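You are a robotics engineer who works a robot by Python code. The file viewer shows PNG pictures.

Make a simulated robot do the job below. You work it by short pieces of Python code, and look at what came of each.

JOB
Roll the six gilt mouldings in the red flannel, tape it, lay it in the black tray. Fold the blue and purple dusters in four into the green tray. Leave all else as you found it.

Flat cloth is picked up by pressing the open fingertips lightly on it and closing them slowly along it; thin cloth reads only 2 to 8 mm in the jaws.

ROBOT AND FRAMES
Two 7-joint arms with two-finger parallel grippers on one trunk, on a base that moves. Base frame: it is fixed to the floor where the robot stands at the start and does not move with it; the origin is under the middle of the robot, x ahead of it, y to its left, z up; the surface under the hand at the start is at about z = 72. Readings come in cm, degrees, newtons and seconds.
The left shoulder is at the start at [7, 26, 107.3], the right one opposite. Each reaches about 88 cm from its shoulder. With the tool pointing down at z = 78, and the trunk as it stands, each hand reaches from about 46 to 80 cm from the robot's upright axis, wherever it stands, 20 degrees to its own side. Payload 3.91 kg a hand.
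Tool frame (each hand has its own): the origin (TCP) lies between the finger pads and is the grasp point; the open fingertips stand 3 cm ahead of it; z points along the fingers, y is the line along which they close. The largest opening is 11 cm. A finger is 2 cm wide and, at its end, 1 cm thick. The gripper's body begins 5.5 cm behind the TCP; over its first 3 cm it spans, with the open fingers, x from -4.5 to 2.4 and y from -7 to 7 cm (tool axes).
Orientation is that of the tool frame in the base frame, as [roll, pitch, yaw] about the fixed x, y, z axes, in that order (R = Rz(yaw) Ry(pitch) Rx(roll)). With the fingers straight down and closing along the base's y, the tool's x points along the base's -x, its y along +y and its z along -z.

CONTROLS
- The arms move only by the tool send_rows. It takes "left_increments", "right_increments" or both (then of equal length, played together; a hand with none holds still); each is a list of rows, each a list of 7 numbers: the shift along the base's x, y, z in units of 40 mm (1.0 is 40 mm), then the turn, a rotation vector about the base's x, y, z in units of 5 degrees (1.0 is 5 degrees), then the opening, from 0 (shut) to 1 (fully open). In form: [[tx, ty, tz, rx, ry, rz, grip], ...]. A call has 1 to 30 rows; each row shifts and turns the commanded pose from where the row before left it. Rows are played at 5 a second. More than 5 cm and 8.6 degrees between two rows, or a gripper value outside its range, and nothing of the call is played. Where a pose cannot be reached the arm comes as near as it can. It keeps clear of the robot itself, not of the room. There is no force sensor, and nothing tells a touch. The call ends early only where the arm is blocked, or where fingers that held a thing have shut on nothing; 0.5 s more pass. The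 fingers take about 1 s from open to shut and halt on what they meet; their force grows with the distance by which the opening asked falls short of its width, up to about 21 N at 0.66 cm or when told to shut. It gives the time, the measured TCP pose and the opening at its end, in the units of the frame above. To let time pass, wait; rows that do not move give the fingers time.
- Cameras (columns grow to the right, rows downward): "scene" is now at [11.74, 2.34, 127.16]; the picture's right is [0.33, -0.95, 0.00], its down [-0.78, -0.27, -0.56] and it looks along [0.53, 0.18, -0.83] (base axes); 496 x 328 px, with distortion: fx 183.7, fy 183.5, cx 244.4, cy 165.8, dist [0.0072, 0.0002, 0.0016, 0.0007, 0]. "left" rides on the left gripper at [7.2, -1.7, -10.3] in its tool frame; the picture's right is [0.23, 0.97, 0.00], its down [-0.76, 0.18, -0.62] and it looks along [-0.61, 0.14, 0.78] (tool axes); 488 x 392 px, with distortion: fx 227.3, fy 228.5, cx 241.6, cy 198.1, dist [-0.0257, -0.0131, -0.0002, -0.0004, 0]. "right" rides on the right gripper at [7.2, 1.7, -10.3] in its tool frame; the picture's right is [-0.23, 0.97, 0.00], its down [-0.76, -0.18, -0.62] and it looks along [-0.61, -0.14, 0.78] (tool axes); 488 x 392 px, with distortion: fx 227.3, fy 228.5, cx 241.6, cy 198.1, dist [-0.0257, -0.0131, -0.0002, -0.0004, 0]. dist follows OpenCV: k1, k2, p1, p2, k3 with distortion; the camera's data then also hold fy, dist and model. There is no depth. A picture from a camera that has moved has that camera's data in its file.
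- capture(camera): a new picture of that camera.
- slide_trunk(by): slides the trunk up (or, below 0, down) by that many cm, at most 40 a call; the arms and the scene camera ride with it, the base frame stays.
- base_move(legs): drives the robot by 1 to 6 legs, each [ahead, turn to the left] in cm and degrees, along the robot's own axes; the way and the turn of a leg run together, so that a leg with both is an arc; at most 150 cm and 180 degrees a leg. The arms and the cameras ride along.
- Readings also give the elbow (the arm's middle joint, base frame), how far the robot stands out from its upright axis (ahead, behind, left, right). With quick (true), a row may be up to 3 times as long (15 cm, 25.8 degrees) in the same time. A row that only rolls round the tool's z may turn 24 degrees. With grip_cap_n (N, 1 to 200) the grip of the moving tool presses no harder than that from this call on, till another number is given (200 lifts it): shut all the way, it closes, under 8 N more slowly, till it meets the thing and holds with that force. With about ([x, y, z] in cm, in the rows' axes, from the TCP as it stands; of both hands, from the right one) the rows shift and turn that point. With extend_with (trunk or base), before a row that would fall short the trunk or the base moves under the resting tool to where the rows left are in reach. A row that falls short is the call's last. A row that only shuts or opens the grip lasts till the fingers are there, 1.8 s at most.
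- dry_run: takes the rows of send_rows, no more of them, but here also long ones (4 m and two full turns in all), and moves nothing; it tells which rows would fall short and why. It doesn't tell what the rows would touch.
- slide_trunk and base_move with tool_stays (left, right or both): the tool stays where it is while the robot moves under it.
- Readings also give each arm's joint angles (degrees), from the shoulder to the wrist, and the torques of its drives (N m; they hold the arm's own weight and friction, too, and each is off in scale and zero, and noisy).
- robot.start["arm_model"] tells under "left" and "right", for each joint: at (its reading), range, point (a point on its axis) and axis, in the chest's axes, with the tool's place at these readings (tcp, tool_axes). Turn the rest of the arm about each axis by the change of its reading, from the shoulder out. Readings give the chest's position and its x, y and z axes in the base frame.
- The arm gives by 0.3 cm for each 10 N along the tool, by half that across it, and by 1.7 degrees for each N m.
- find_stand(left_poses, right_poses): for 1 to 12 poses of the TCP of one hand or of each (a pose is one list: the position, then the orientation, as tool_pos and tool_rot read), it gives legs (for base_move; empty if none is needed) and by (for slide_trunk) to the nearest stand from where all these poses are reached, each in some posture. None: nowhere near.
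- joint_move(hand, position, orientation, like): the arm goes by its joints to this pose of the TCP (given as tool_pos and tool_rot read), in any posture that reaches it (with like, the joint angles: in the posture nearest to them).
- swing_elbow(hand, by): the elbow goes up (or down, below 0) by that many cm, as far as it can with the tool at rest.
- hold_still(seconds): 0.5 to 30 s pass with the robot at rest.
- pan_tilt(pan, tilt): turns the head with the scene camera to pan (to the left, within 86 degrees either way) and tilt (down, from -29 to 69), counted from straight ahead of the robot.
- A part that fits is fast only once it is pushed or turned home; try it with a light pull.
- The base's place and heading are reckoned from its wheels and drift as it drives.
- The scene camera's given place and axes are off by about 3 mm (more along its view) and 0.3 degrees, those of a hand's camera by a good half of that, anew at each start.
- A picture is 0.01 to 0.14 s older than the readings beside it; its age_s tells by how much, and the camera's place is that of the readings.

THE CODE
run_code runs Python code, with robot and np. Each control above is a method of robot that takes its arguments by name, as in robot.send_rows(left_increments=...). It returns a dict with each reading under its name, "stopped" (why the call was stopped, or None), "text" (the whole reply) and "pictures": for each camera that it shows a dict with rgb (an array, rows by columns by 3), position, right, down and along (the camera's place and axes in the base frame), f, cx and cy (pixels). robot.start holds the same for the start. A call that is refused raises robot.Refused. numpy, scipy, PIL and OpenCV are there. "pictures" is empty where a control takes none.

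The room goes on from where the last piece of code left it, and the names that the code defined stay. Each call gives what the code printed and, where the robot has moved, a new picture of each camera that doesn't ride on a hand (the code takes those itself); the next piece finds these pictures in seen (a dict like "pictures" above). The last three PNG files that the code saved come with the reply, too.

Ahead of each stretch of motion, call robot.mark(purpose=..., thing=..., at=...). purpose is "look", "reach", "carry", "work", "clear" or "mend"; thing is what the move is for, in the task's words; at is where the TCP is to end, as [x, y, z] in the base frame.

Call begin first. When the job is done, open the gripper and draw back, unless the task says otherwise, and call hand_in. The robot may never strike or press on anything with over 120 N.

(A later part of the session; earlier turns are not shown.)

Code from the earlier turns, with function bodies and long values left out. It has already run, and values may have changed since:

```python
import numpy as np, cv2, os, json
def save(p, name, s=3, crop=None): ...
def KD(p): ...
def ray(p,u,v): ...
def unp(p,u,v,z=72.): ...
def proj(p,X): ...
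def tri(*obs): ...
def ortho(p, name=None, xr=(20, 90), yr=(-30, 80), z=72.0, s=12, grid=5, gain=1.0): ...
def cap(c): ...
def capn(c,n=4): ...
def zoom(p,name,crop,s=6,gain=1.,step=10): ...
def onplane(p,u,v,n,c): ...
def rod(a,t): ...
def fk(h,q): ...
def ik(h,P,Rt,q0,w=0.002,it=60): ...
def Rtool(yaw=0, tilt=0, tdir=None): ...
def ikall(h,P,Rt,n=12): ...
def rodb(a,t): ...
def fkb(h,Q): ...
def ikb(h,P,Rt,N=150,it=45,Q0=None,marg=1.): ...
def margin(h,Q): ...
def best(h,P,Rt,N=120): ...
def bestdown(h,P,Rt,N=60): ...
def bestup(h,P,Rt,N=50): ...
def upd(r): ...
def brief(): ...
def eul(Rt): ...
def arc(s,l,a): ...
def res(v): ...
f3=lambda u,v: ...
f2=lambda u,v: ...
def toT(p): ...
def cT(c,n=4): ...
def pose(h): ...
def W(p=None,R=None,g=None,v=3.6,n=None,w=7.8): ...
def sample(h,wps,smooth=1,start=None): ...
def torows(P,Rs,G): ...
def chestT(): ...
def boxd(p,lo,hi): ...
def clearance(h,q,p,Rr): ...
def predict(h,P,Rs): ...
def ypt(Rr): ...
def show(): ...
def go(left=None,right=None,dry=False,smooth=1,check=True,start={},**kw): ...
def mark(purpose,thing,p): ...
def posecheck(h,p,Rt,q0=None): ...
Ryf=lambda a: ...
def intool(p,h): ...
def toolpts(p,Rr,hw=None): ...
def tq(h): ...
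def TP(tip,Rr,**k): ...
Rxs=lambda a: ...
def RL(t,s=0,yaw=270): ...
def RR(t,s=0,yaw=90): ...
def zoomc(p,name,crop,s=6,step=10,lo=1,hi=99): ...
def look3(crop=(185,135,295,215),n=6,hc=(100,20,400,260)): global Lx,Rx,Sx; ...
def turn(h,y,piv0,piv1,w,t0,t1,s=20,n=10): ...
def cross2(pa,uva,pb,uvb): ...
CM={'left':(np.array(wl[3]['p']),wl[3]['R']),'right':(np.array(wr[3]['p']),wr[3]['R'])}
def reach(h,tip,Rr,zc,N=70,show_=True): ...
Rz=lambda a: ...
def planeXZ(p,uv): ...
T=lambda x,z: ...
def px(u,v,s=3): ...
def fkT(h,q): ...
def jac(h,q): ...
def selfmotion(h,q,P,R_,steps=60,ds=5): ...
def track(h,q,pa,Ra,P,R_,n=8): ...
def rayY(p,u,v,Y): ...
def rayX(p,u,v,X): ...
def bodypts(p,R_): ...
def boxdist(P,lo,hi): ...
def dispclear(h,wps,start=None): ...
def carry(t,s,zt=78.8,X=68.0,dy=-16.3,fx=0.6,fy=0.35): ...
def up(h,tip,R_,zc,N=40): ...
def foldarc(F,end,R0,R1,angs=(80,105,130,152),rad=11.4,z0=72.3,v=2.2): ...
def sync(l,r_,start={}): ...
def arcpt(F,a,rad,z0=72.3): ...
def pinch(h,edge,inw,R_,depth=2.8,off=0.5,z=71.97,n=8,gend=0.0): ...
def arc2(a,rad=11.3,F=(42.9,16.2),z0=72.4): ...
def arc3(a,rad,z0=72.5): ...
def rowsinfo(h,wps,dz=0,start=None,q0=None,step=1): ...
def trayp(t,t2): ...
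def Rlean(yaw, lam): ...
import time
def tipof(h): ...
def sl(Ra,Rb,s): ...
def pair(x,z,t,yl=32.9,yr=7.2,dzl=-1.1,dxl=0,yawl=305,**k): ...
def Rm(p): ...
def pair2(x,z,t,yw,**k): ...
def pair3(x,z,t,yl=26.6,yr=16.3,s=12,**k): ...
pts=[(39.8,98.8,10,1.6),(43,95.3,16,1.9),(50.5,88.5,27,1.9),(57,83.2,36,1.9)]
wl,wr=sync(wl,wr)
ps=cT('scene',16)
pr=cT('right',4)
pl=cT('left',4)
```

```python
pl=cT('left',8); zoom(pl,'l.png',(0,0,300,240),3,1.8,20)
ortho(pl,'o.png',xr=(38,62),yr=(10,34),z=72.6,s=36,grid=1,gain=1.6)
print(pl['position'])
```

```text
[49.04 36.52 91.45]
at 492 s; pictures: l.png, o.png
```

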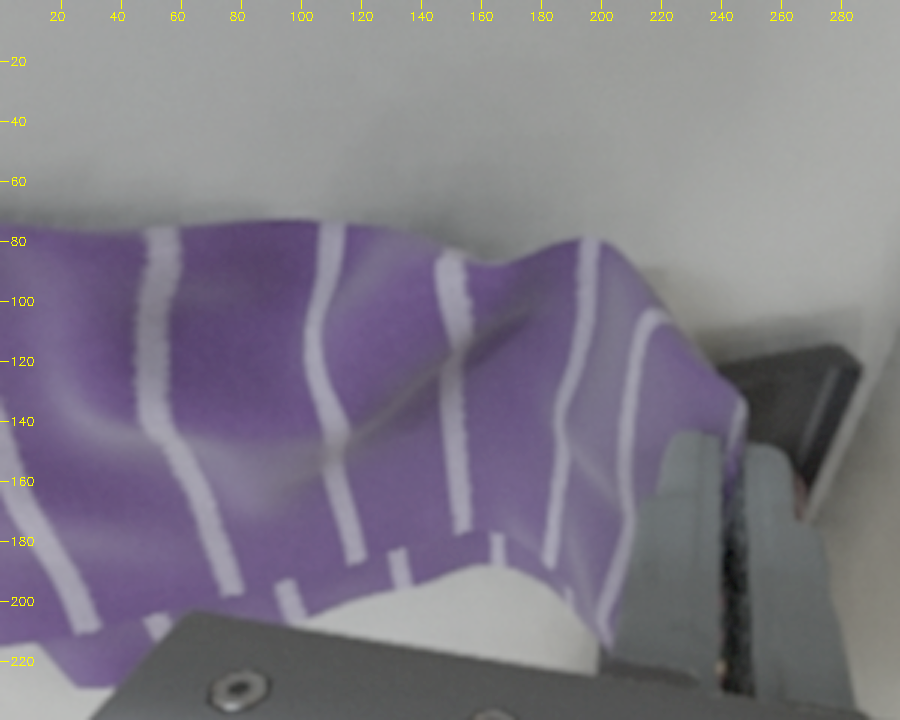

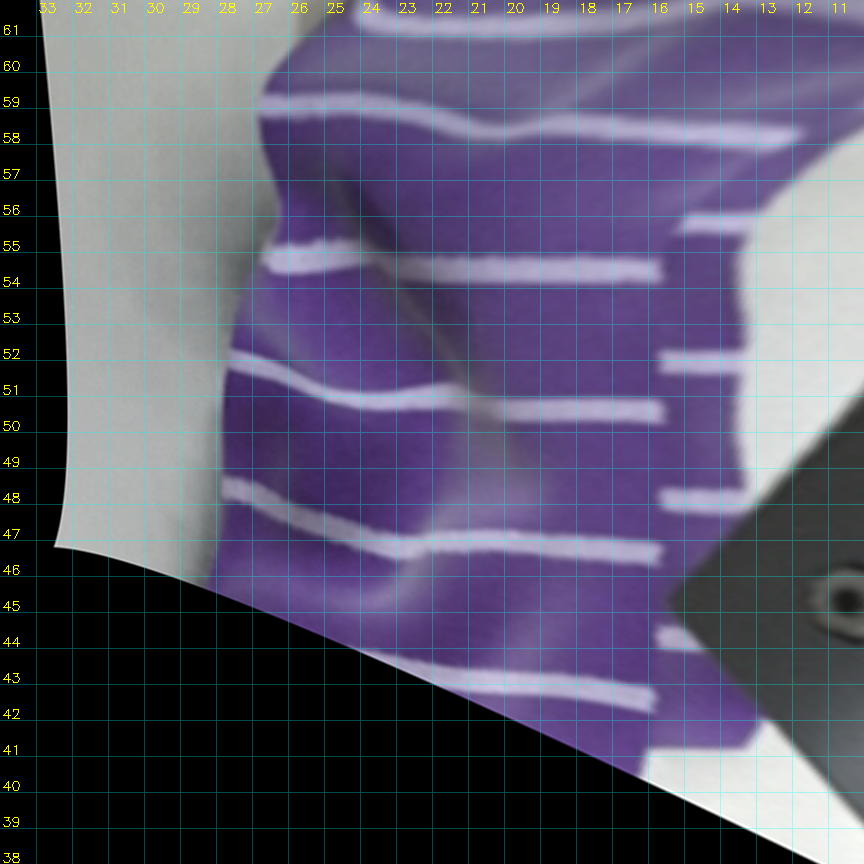

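```python
wl=[];wr=[]
for x,z,t in [(54.2,82.8,30),(50.6,81.2,22),(48.3,78.5,15),(47.2,75.6,11)]:
    a,b=pair3(x,z,t,yl=26.9,yr=16.6,v=1.8,n=2); wl.append(a); wr.append(b)
wl[-1]['n']=3
wl,wr=sync(wl,wr)
go(wl,wr,dry=True)
```

```text
rows {'left': 9, 'right': 9}
 pred left err 0.0 margin 31 {'shelfL': 3.8, 'tray': 5.7} q [76, 20, -110, 95, -51, -22, 70]
 pred right err 0.0 margin 26 {} q [81, 7, -119, 88, -46, -16, 75]
every row is in reach
at 492 s; pictures: scene
```

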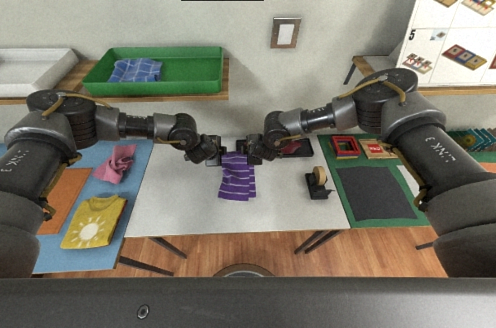

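```python
wl=[];wr=[]
for x,z,t,dy in [(54.2,82.8,30,0.1),(50.6,81.2,22,0.3),(48.3,78.5,15,0.45),(47.2,75.6,11,0.5)]:
    a,b=pair3(x,z,t,yl=26.6+dy,yr=16.3+dy,v=1.8,n=2); wl.append(a); wr.append(b)
wl[-1]['n']=3
wl,wr=sync(wl,wr)
mark('work','purple duster: second fold',(46,27.7,78.2))
go(wl,wr)
ps=cT('scene',12); zoom(ps,'s.png',(205,150,275,215),13,1.5,5)
pl=cT('left',6); zoom(pl,'l.png',(140,40,380,240),4,1.8,20)
pr=cT('right',6); zoom(pr,'r.png',(100,40,340,240),4,1.5,20)
```

```text
t 494.7 stopped None chest z 123.32
  left [46.6  27.68 78.51] yaw/tilt/dir (269.0, 16.3, -47) w 0.33 q [77, 20, -111, 95, -50, -22, 71] tq [23.07, -0.43, 6.95, 1.54, 0.26] {}
  right [46.45 16.14 78.55] yaw/tilt/dir (90.9, 16.5, 48) w 0.48 q [82, 7, -119, 88, -45, -16, 76] tq [19.39, -0.7, 7.89, 1.65, 0.49] {}
at 495 s; pictures: scene, s.png, l.png, r.png
```

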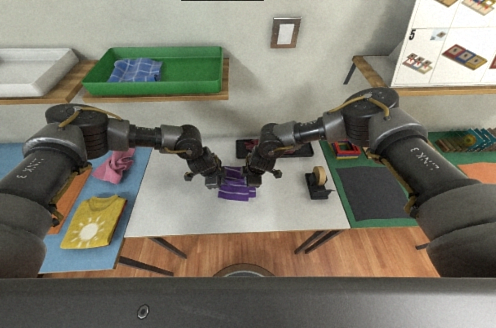

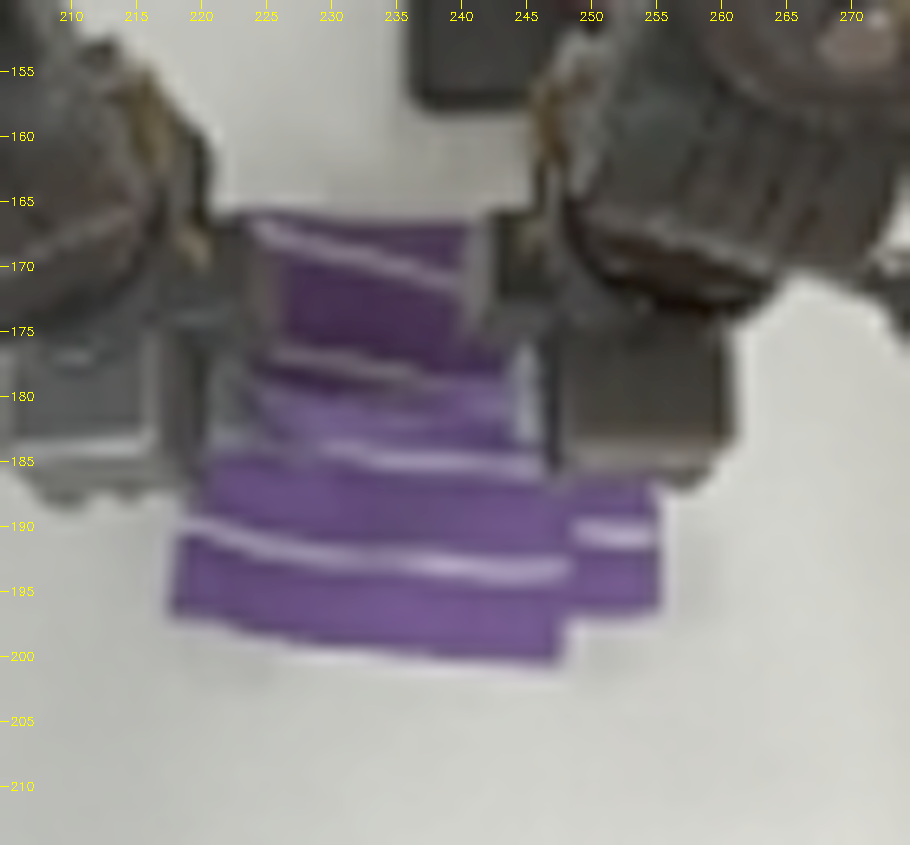

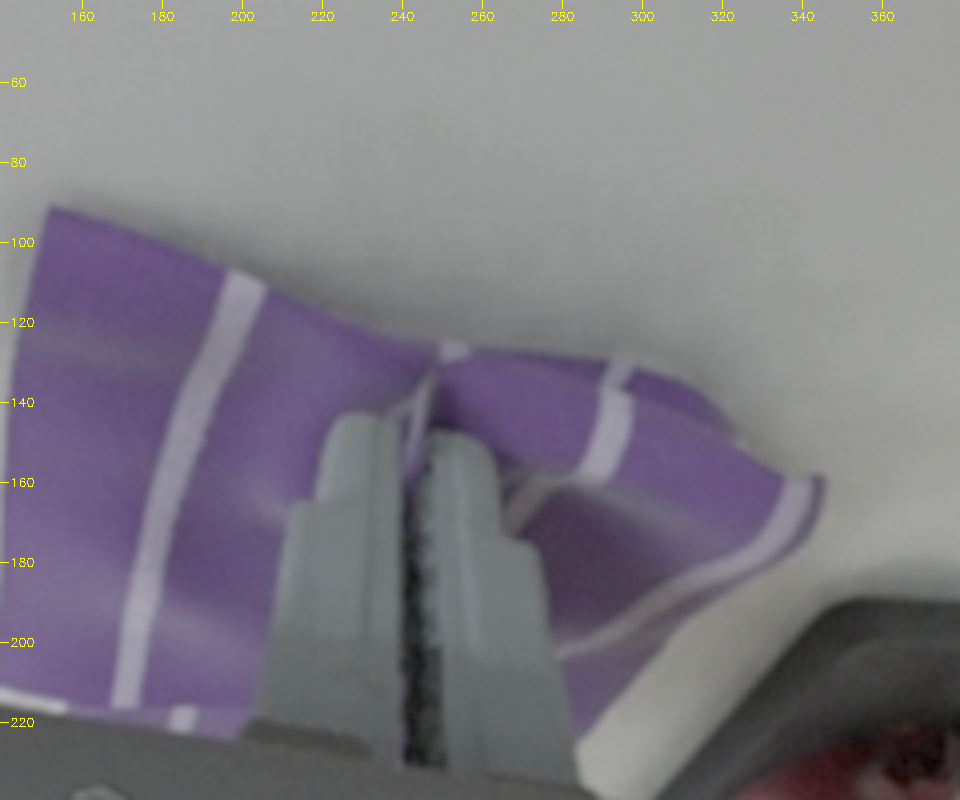

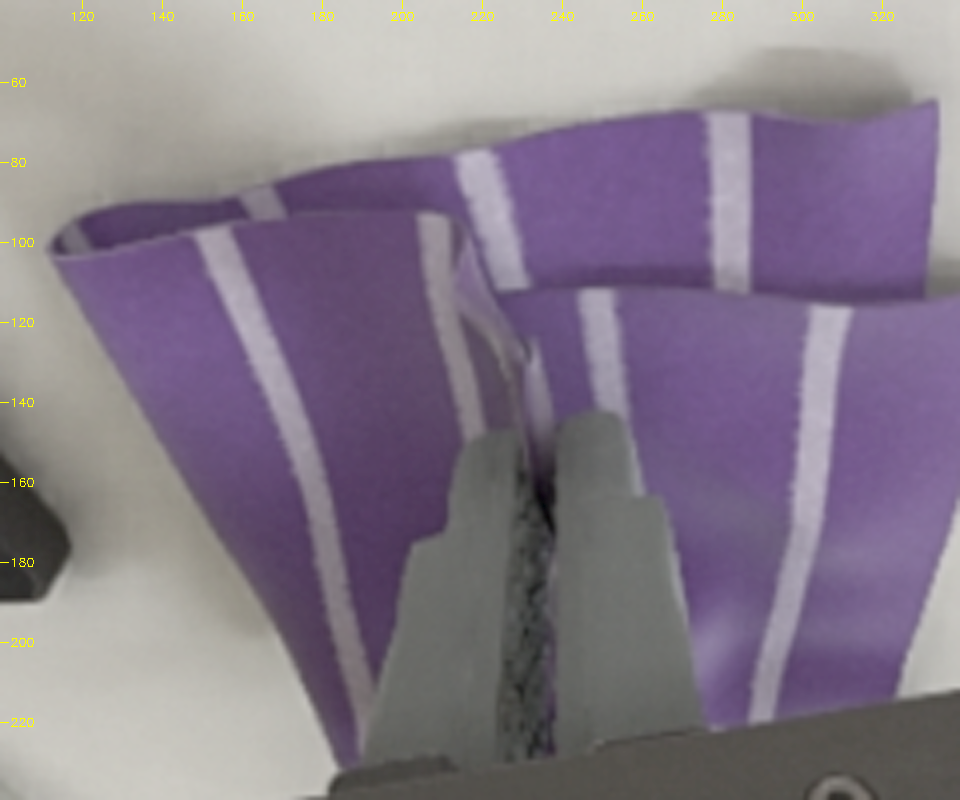

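```python
print('L6',tri((pl,287,160),(ps,225.5,177)),'L5',tri((pl,330,175),(ps,224.5,167)))
print('L low1',unp(pl,201,110,73).round(1),'low2',unp(pl,253,127,73).round(1),'low3',unp(pl,295,130,73).round(1),'end',unp(pl,152,91,72.8).round(1))
for z in (73,74): print(z,'R5',unp(pr,153,96,z).round(1),'R6',unp(pr,208,93,z).round(1),'apex',unp(pr,112,102,z).round(1))
print('R low',[unp(pr,*a,72.2).round(1) for a in [(334,64),(281,67),(218,77),(163,87)]],'inner',[unp(pr,*a,72.6).round(1) for a in [(306,116),(248,112)]])
print(tipof('left'),tipof('right'))
```

```text
L6 (array([50.8 , 26.32, 74.07]), [0.53, 0.53]) L5 (array([54.21, 26.65, 76.01]), [0.01, 0.01])
L low1 [44.5 28.8 73. ] low2 [48.3 28.  73. ] low3 [51.6 28.1 73. ] end [41.6 29.5 72.8]
73 R5 [52.7 12.7 73. ] R6 [48.8 13.1 73. ] apex [56.1 12.6 73. ]
74 R5 [52.  12.3 74. ] R6 [48.4 12.7 74. ] apex [55.1 12.2 74. ]
R low [array([41.2, 13. , 72.2]), array([44.2, 12.7, 72.2]), array([48.2, 12.6, 72.2]), array([52.2, 12.6, 72.2])] inner [array([42.8, 15.9, 72.6]), array([46.7, 15.1, 72.6])]
[47.18 27.06 75.63] [47.03 16.77 75.67]
at 495 s; pictures: none, as the robot has not moved
```

```python
RfL=Rz(-6)@RL(10,12,yaw=270); RfR=Rz(-6)@RR(10,12,90)
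RfL=RL(10,12,yaw=270); RfR=RR(10,12,90)
wl=[TP((44.7,27.1,75.6),RfL,n=4)]; wr=[TP((46.1,16.9,75.5),RfR,n=4)]
go(wl,wr,smooth=0)
ps=cT('scene',12); zoom(ps,'s.png',(205,150,275,215),13,1.5,5)
pl=cT('left',6); zoom(pl,'l.png',(140,40,380,240),4,1.8,20)
pr=cT('right',6); zoom(pr,'r.png',(100,40,340,240),4,1.5,20)
```

```text
t 495.9 stopped None chest z 123.32
  left [44.28 27.73 78.46] yaw/tilt/dir (268.9, 15.5, -51) w 0.33 q [76, 20, -111, 99, -52, -23, 73] tq [21.88, -1.01, 7.46, 1.51, 0.08] {}
  right [45.63 16.34 78.41] yaw/tilt/dir (91.0, 15.7, 51) w 0.48 q [81, 6, -119, 89, -46, -16, 77] tq [19.11, -0.15, 7.75, 1.07, 0.39] {}
at 496 s; pictures: scene, s.png, l.png, r.png
```

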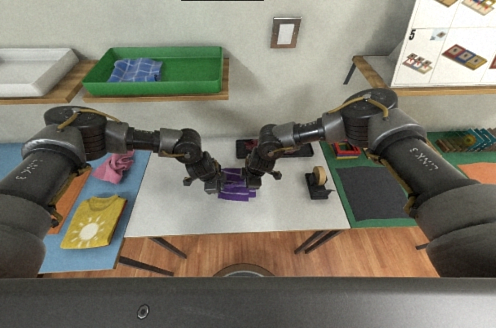

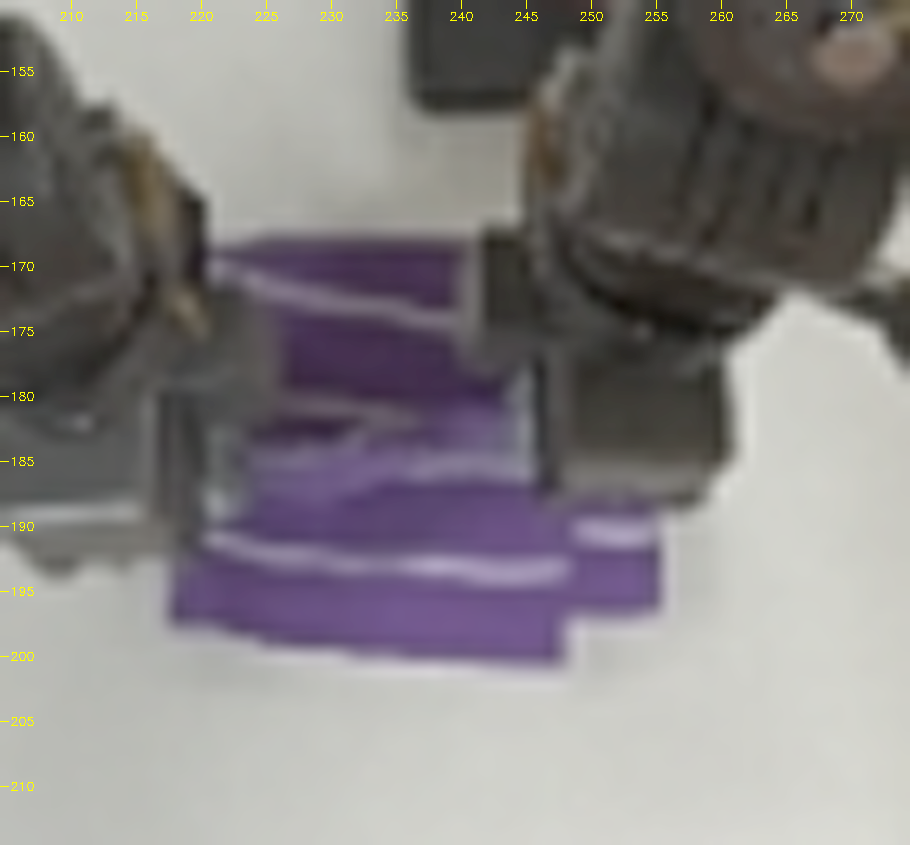

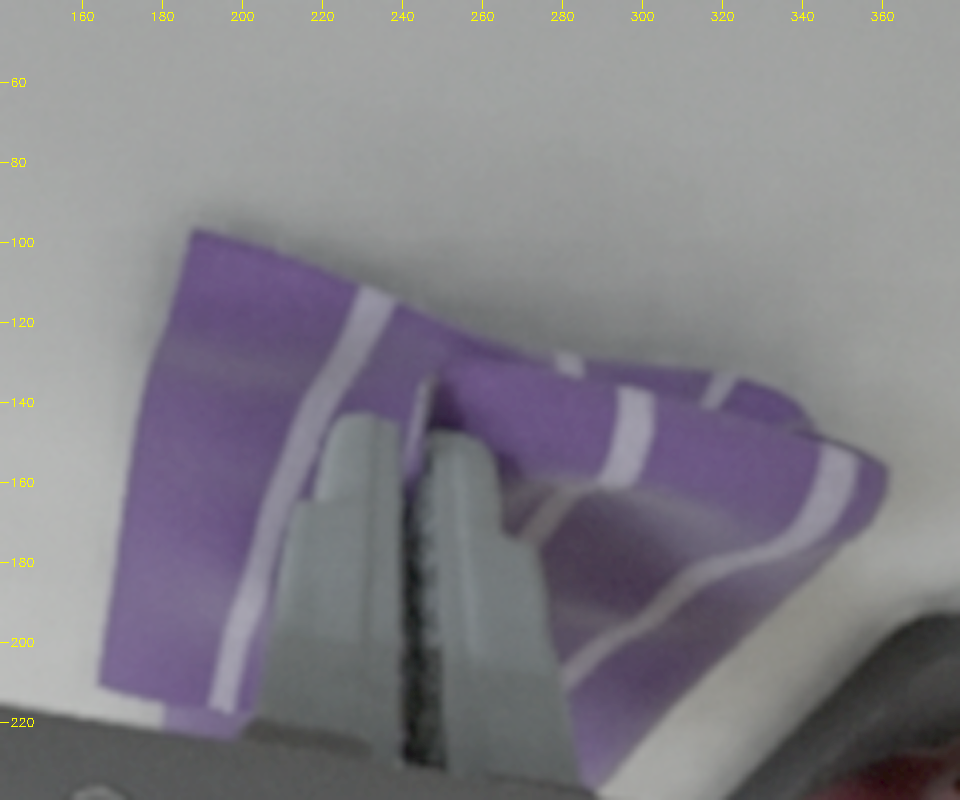

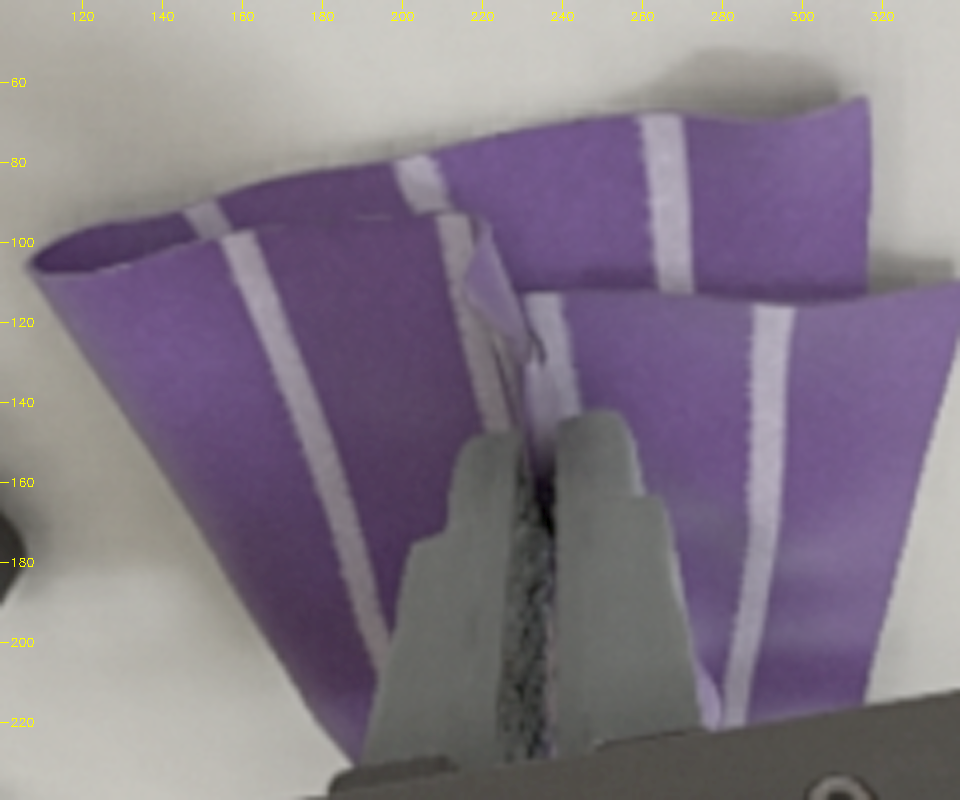

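```python
mark('clear','purple duster',(42,31,88))
wl=[TP((44.1,27.2,75.5),RfL,g=0,n=2),TP((43.0,27.2,75.5),RfL,g=4,n=5),TP((41.3,27.8,77),RfL,g=4.5,n=3),TP((42,31,85),RL(8,8,yaw=235),g=5,n=6)]
wr=[TP((46.0,16.9,75.5),RfR,g=0,n=2),TP((44.7,16.9,75.5),RfR,g=4,n=5),TP((42.8,16.3,77),RfR,g=4.5,n=3),TP((41,6,86),RR(8,14,90),g=4.5,n=6)]
wl,wr=sync(wl,wr)
go(wl,wr)
ps=cT('scene',12); ortho(ps,'s.png',xr=(34,62),yr=(8,36),z=73,s=32,grid=2,gain=1.3)
pl=cT('left',6); zoom(pl,'l.png',(180,20,420,230),4,1.8,20)
pr=cT('right',6); zoom(pr,'r.png',(130,70,330,230),5,1.5,20)
```

```text
t 499.8 stopped None chest z 123.23
  left [41.56 31.44 87.9 ] yaw/tilt/dir (234.5, 11.4, -45) w 5.03 q [91, 24, -112, 116, -62, -17, 56] tq [20.98, -0.74, 6.75, 0.75, 0.18] {}
  right [40.57  5.27 88.85] yaw/tilt/dir (90.9, 15.8, 61) w 4.37 q [94, 27, -117, 118, -51, -14, 82] tq [17.36, -0.47, 8.18, 1.36, 0.43] {}
at 500 s; pictures: scene, s.png, l.png, r.png
```

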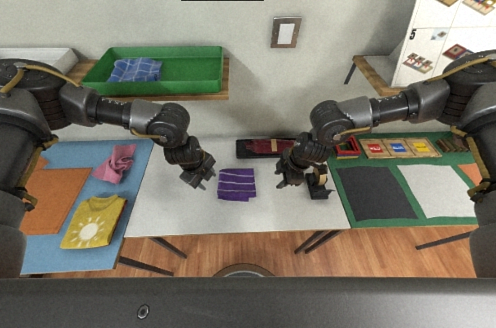

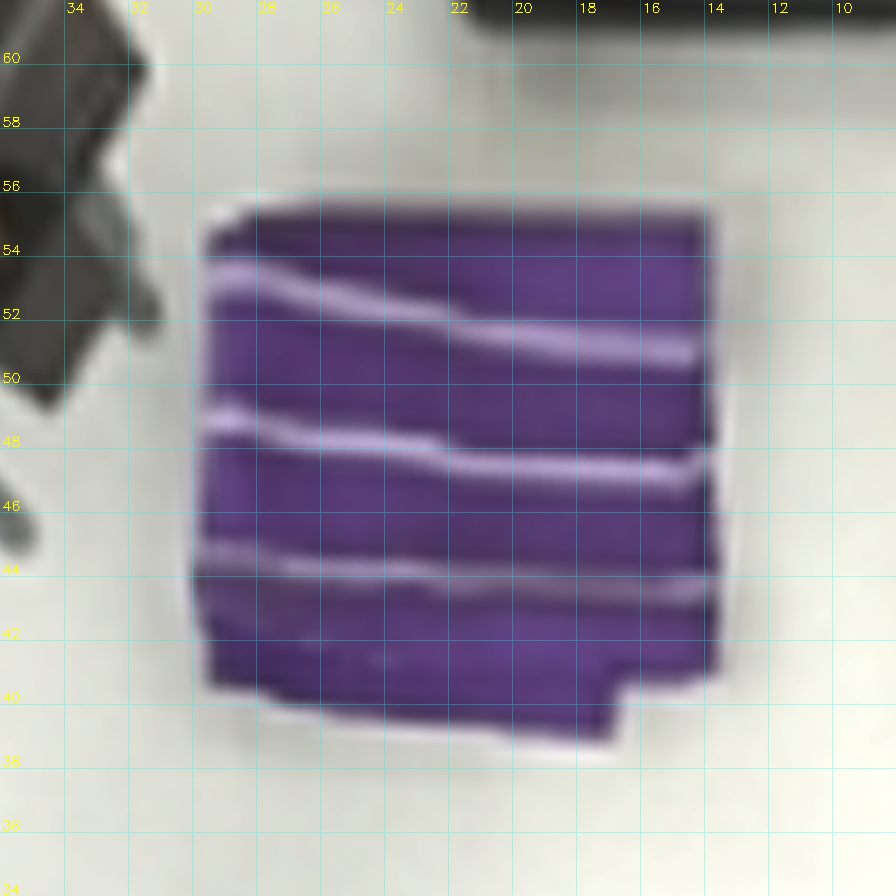

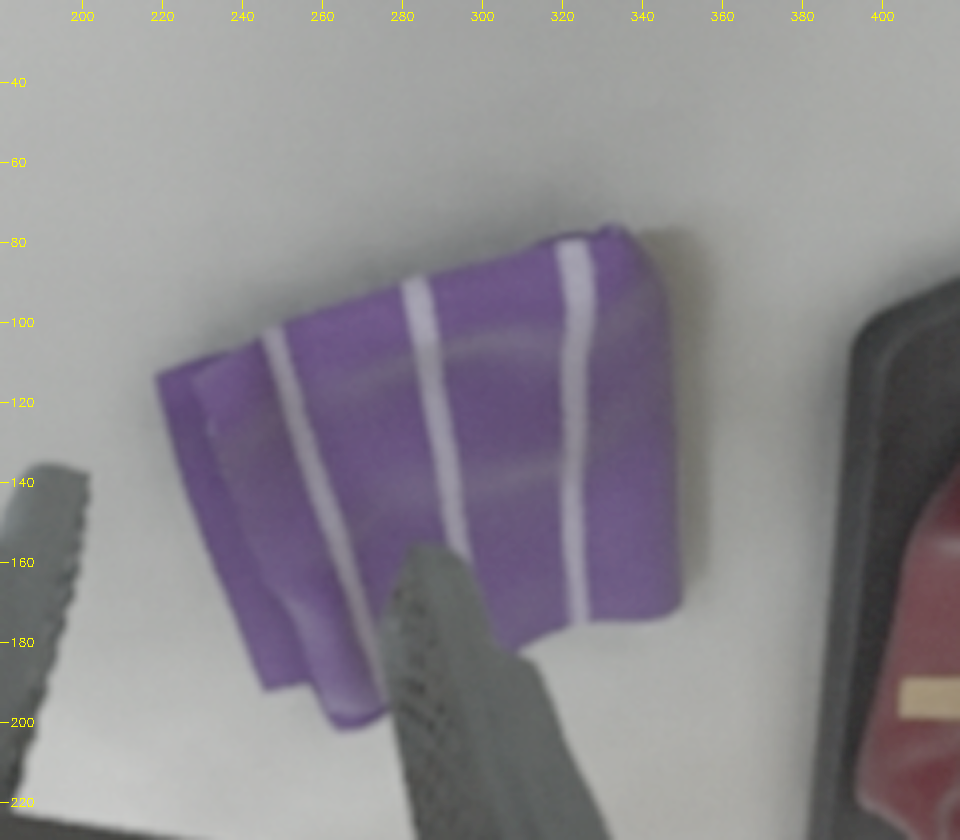

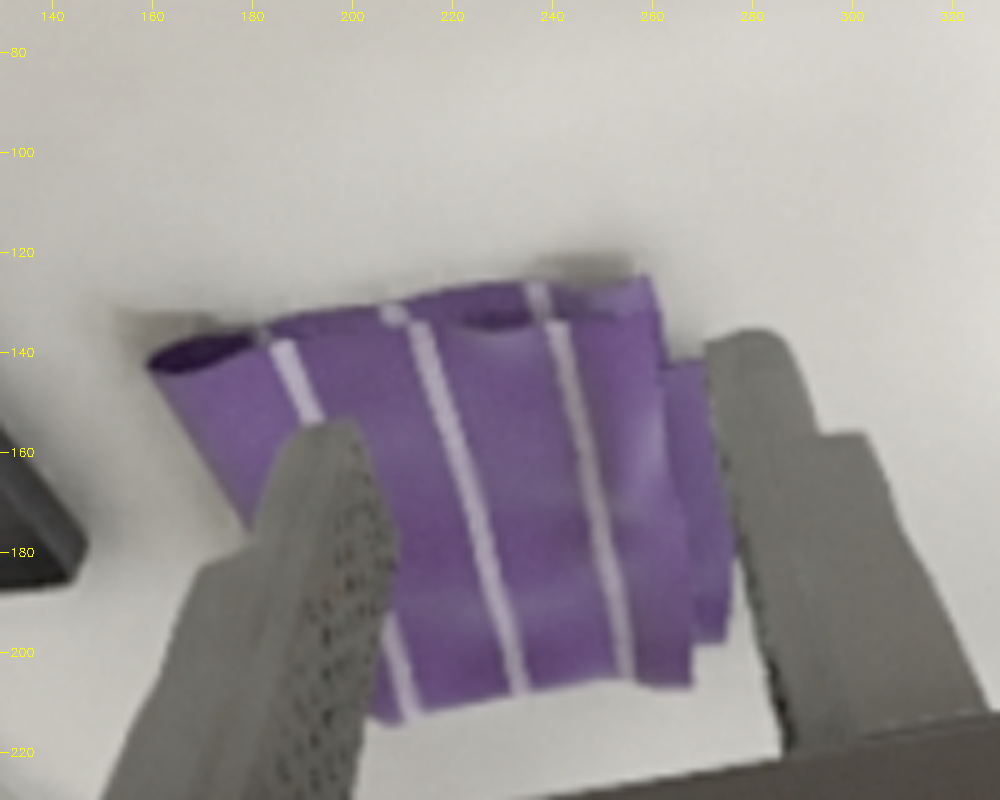

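```python
R4=RL(4,2.5,yaw=180)
wl=[TP((46.8,27,78.5),R4,g=5.5,v=2.2,w=7)]
rowsinfo('left',wl+[TP((47,26.5,72),R4),TP((47,24,72),R4)],step=2)
mark('reach','purple duster: folded edge',(47,26.6,75))
go(left=wl)
pl=cT('left',6); zoom(pl,'l.png',(130,0,430,240),3,1.8,20)
ortho(pl,'o.png',xr=(38,58),yr=(10,34),z=73.2,s=40,grid=1,gain=1.6)
print(pl['position'])
```

```text
0 [42. 31. 85.] [  91   24 -112  116  -62  -17   56] 0.0 {}
2 [43.2 30.  83.3] [  90   21 -114  110  -60  -15   39] 0.0 {}
4 [44.4 29.  81.7] [  89   17 -116  104  -59  -12   24] 0.0 {'shelfL': np.float64(5.2)}
6 [45.6 28.  80.1] [  89   14 -118   98  -57   -9    8] 0.0 {'shelfL': np.float64(3.9), 'tray': np.float64(5.6)}
8 [46.7 27.1 77.9] [  87   10 -121   91  -55   -7   -5] 0.0 {'shelfL': np.float64(3.3), 'tray': np.float64(5.3)}
10 [47.  25.9 72.8] [  82    6 -124   83  -52   -8  -11] 0.0 {'shelfL': np.float64(5.5)}
t 501.8 stopped None chest z 122.82
  left [46.64 27.01 81.47] yaw/tilt/dir (179.6, 4.5, -33) w 5.33 q [89, 9, -121, 92, -56, -6, -6] tq [24.02, -0.44, 6.29, 0.25, 0.03] {'shelfL': 3.0, 'tray': 4.9}
  right [40.56  5.22 88.82] yaw/tilt/dir (90.9, 15.8, 61) w 4.37 q [95, 27, -117, 118, -51, -14, 83] tq [17.55, -0.14, 8.42, 1.61, 0.61] {}
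[53.29 29.11 92.14]
at 502 s; pictures: scene, l.png, o.png
```

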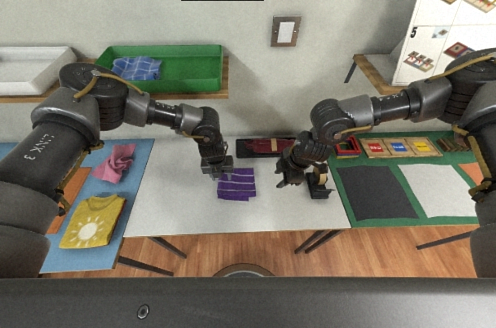

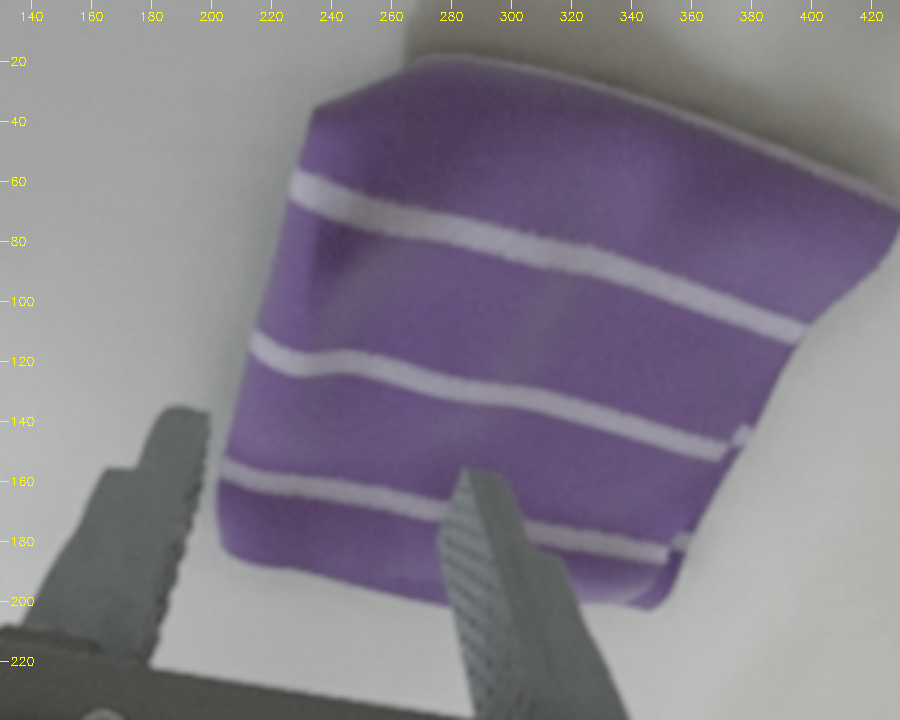

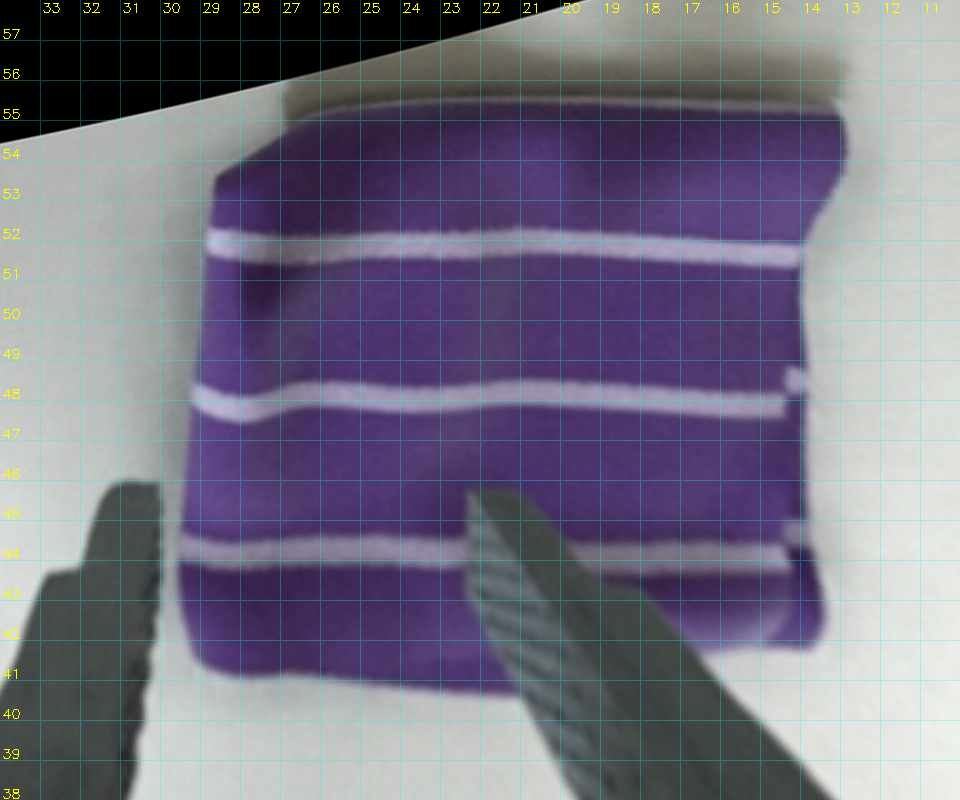

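```python
R4=RL(3,2.5,yaw=178)
inw4=np.array([np.cos(np.radians(268)),np.sin(np.radians(268))])
edge4=np.array([47.3,29.35])
cc=np.r_[edge4+inw4*(5.6-6.05/2),72.02]
go(left=[TP(cc+[0,0,3.6],R4,g=6.05,v=1.6)],check=False)
c4=pinch('left',edge4,inw4,R4,depth=5.6,off=0.45,z=72.02,n=12)
pl=cT('left',6); zoom(pl,'l.png',(130,0,488,260),3,1.8,20)
pr=cT('right',6); zoom(pr,'r.png',(130,70,330,230),5,1.5,20)
ps=cT('scene',8); zoom(ps,'s.png',(205,150,275,215),13,1.5,5)
```

```text
t 503.9 stopped None chest z 122.83
  left [47.01 26.85 75.25] yaw/tilt/dir (178.1, 4.2, -38) w 6.03 q [82, 7, -124, 82, -51, -6, -14] tq [21.85, -0.34, 5.53, 0.04, 0.16] {}
  right [40.52  5.26 88.87] yaw/tilt/dir (90.9, 15.8, 61) w 4.37 q [95, 27, -117, 118, -51, -14, 82] tq [17.09, -0.61, 8.31, 1.26, 0.61] {}
give [-0.05 -0.06  0.24]
t 507.1 stopped None chest z 122.82
  left [46.99 24.11 75.35] yaw/tilt/dir (177.8, 4.0, -32) w 1.07 q [81, 3, -123, 79, -53, -6, -13] tq [20.19, -1.89, 5.47, -0.32, 0.46] {}
  right [40.48  5.25 88.87] yaw/tilt/dir (90.9, 15.8, 61) w 4.37 q [95, 27, -117, 118, -51, -14, 82] tq [17.74, -0.4, 8.06, 1.67, 0.57] {}
at 507 s; pictures: scene, l.png, r.png, s.png
```

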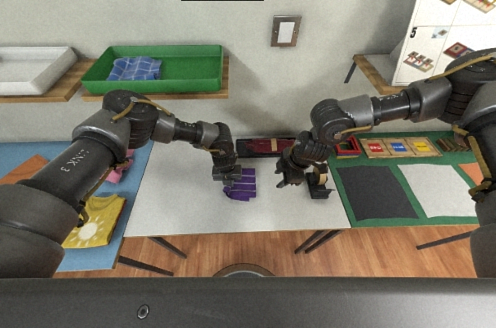

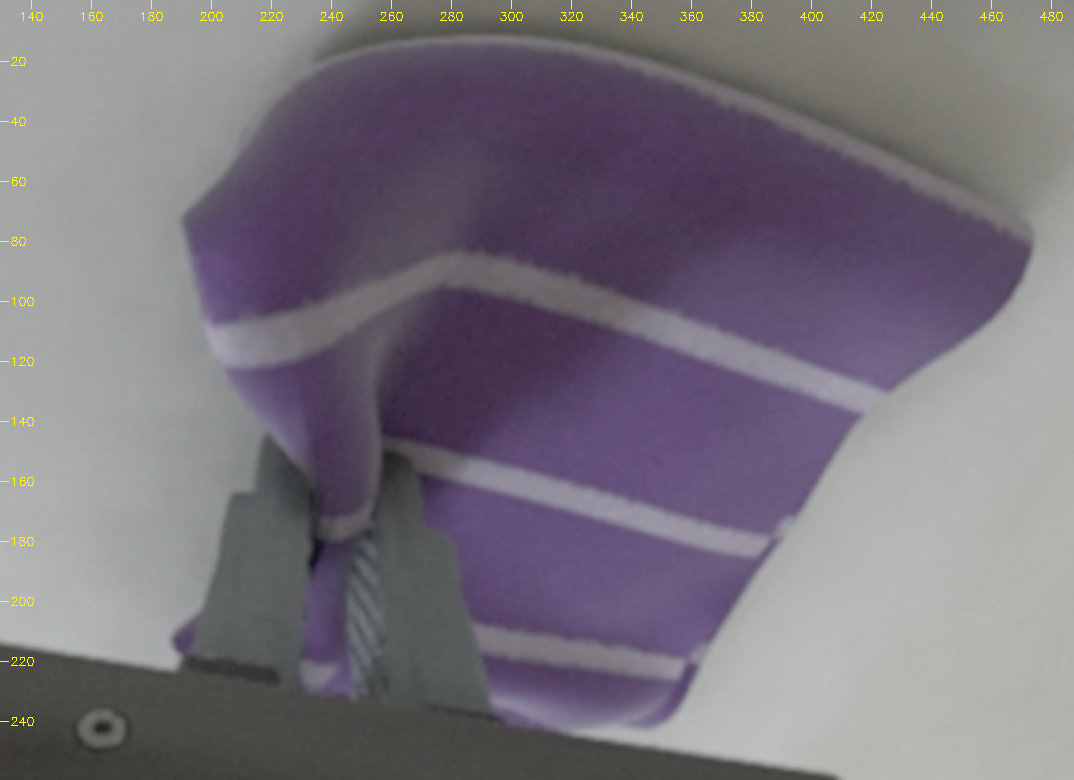

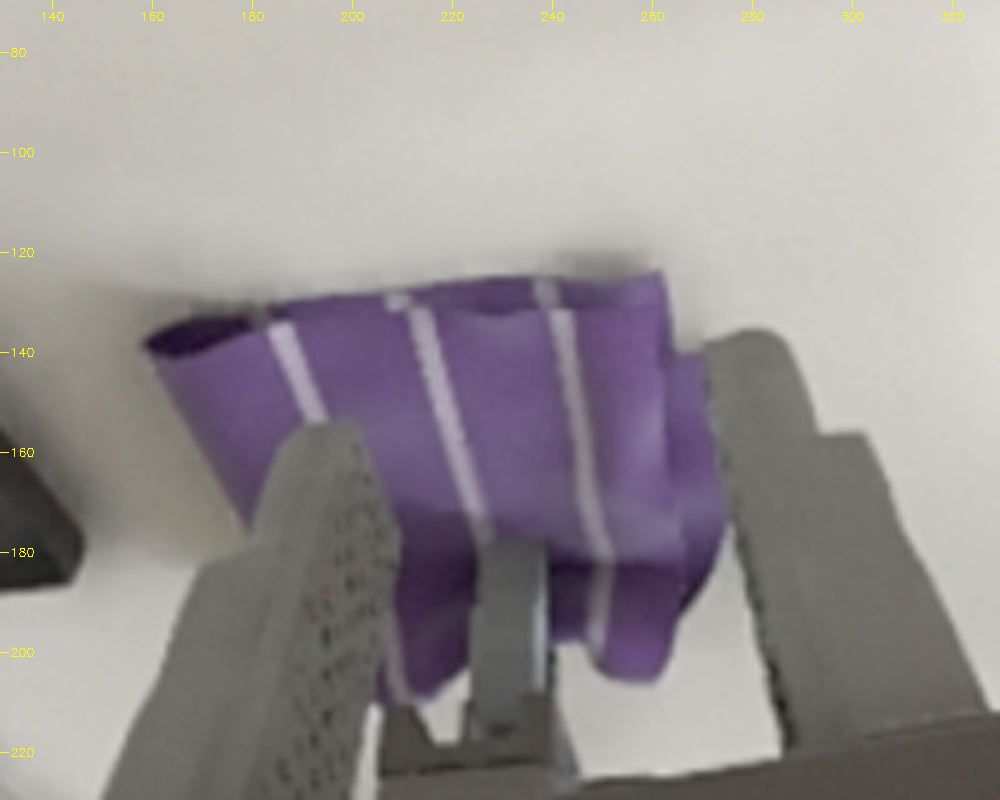

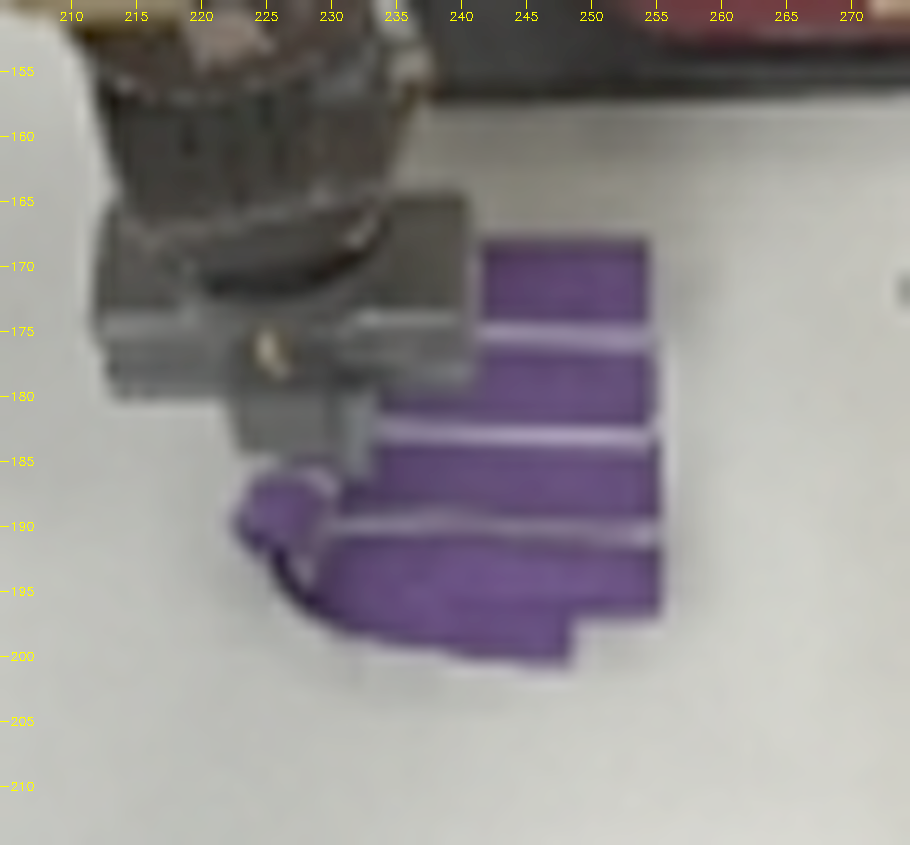

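```python
mark('carry','purple duster into the green tray',(64,38,118))
go(left=[TP(c4+[-0.2,-0.6,3],R4,v=0.9),TP(c4+[-0.8,-1.5,7.5],R4,v=1.3)],start={'left':CM['left']})
pl=cT('left',6); zoom(pl,'l.png',(130,0,488,260),3,1.8,20)
pr=cT('right',6); zoom(pr,'r.png',(130,90,330,240),5,1.5,20)
ps=cT('scene',8); zoom(ps,'s.png',(205,150,275,215),13,1.5,5)
```

```text
t 509.0 stopped None chest z 122.85
  left [46.14 22.62 82.57] yaw/tilt/dir (177.9, 4.1, -33) w 1.0 q [89, 3, -119, 88, -58, -4, -5] tq [24.13, -0.78, 6.56, -0.85, -0.13] {'shelfL': 3.5}
  right [40.58  5.25 88.85] yaw/tilt/dir (90.9, 15.8, 61) w 4.37 q [95, 27, -117, 118, -51, -14, 82] tq [17.38, -0.21, 7.86, 1.45, 0.55] {}
at 509 s; pictures: scene, l.png, r.png, s.png
```

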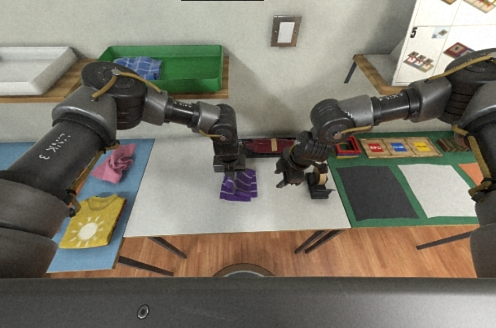

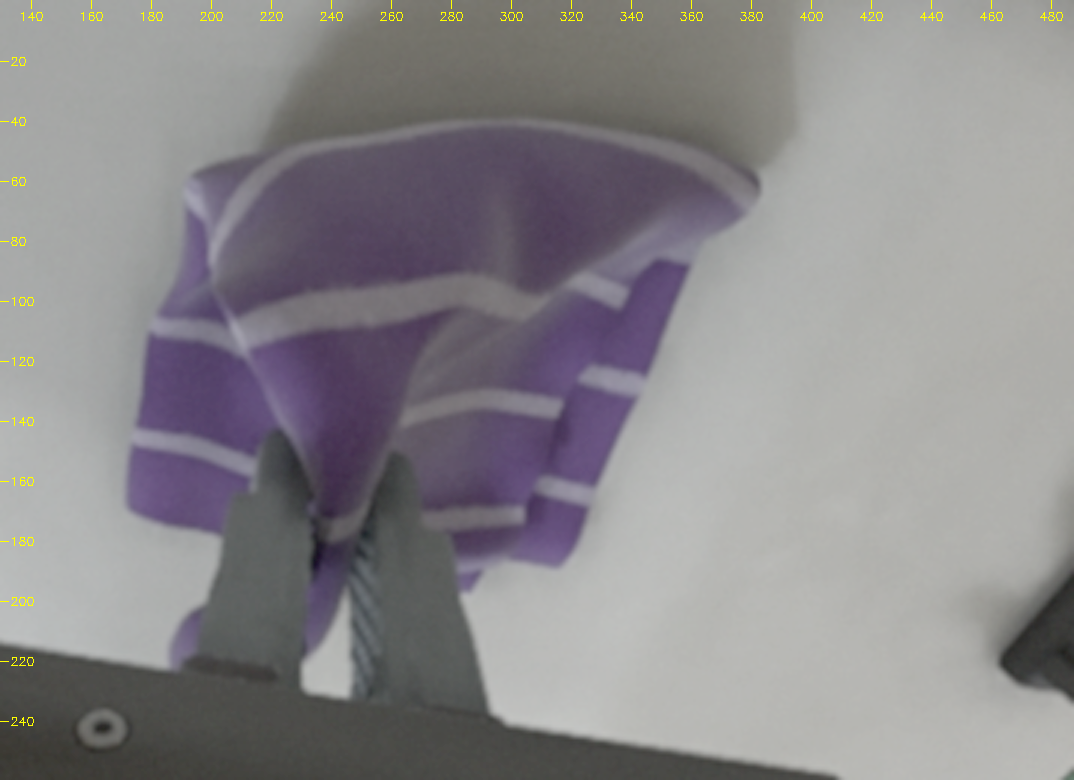

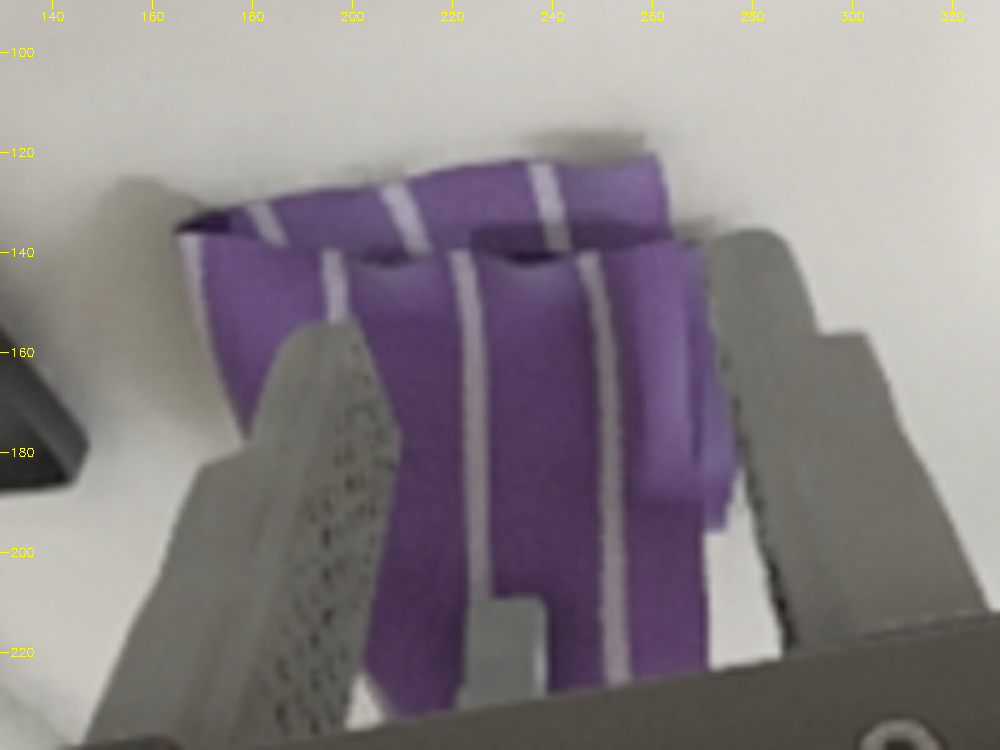

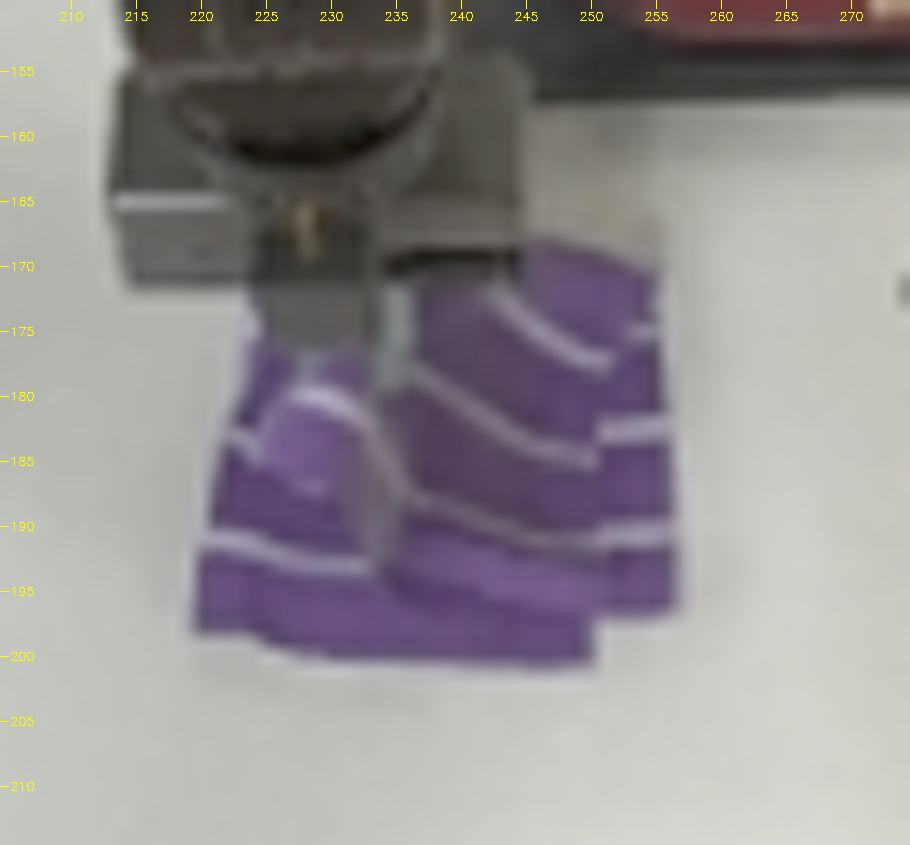

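```python
mark('mend','purple duster: put the upper half back',c4+[0,-0.5,4.5])
R5=RL(3,14,yaw=178)
go(left=[TP(c4+[-0.4,-2.0,4.5],RL(3,9,yaw=178),v=1.1),TP(c4+[0,-1.5,1.8],R5,v=0.9)])
pl=cT('left',6); zoom(pl,'l.png',(130,0,488,260),3,1.8,20)
pr=cT('right',6); zoom(pr,'r.png',(130,90,330,240),5,1.5,20)
ps=cT('scene',8); zoom(ps,'s.png',(205,150,275,215),13,1.5,5)
```

```text
t 511.1 stopped None chest z 122.85
  left [47.02 23.2  76.72] yaw/tilt/dir (177.7, 14.3, -80) w 1.04 q [80, 11, -119, 84, -44, -6, -17] tq [23.76, -0.77, 6.24, 0.31, 0.41] {}
  right [40.59  5.26 88.84] yaw/tilt/dir (90.9, 15.8, 61) w 4.37 q [95, 27, -117, 118, -51, -14, 82] tq [17.58, -0.89, 7.9, 1.67, 0.55] {}
at 511 s; pictures: scene, l.png, r.png, s.png
```

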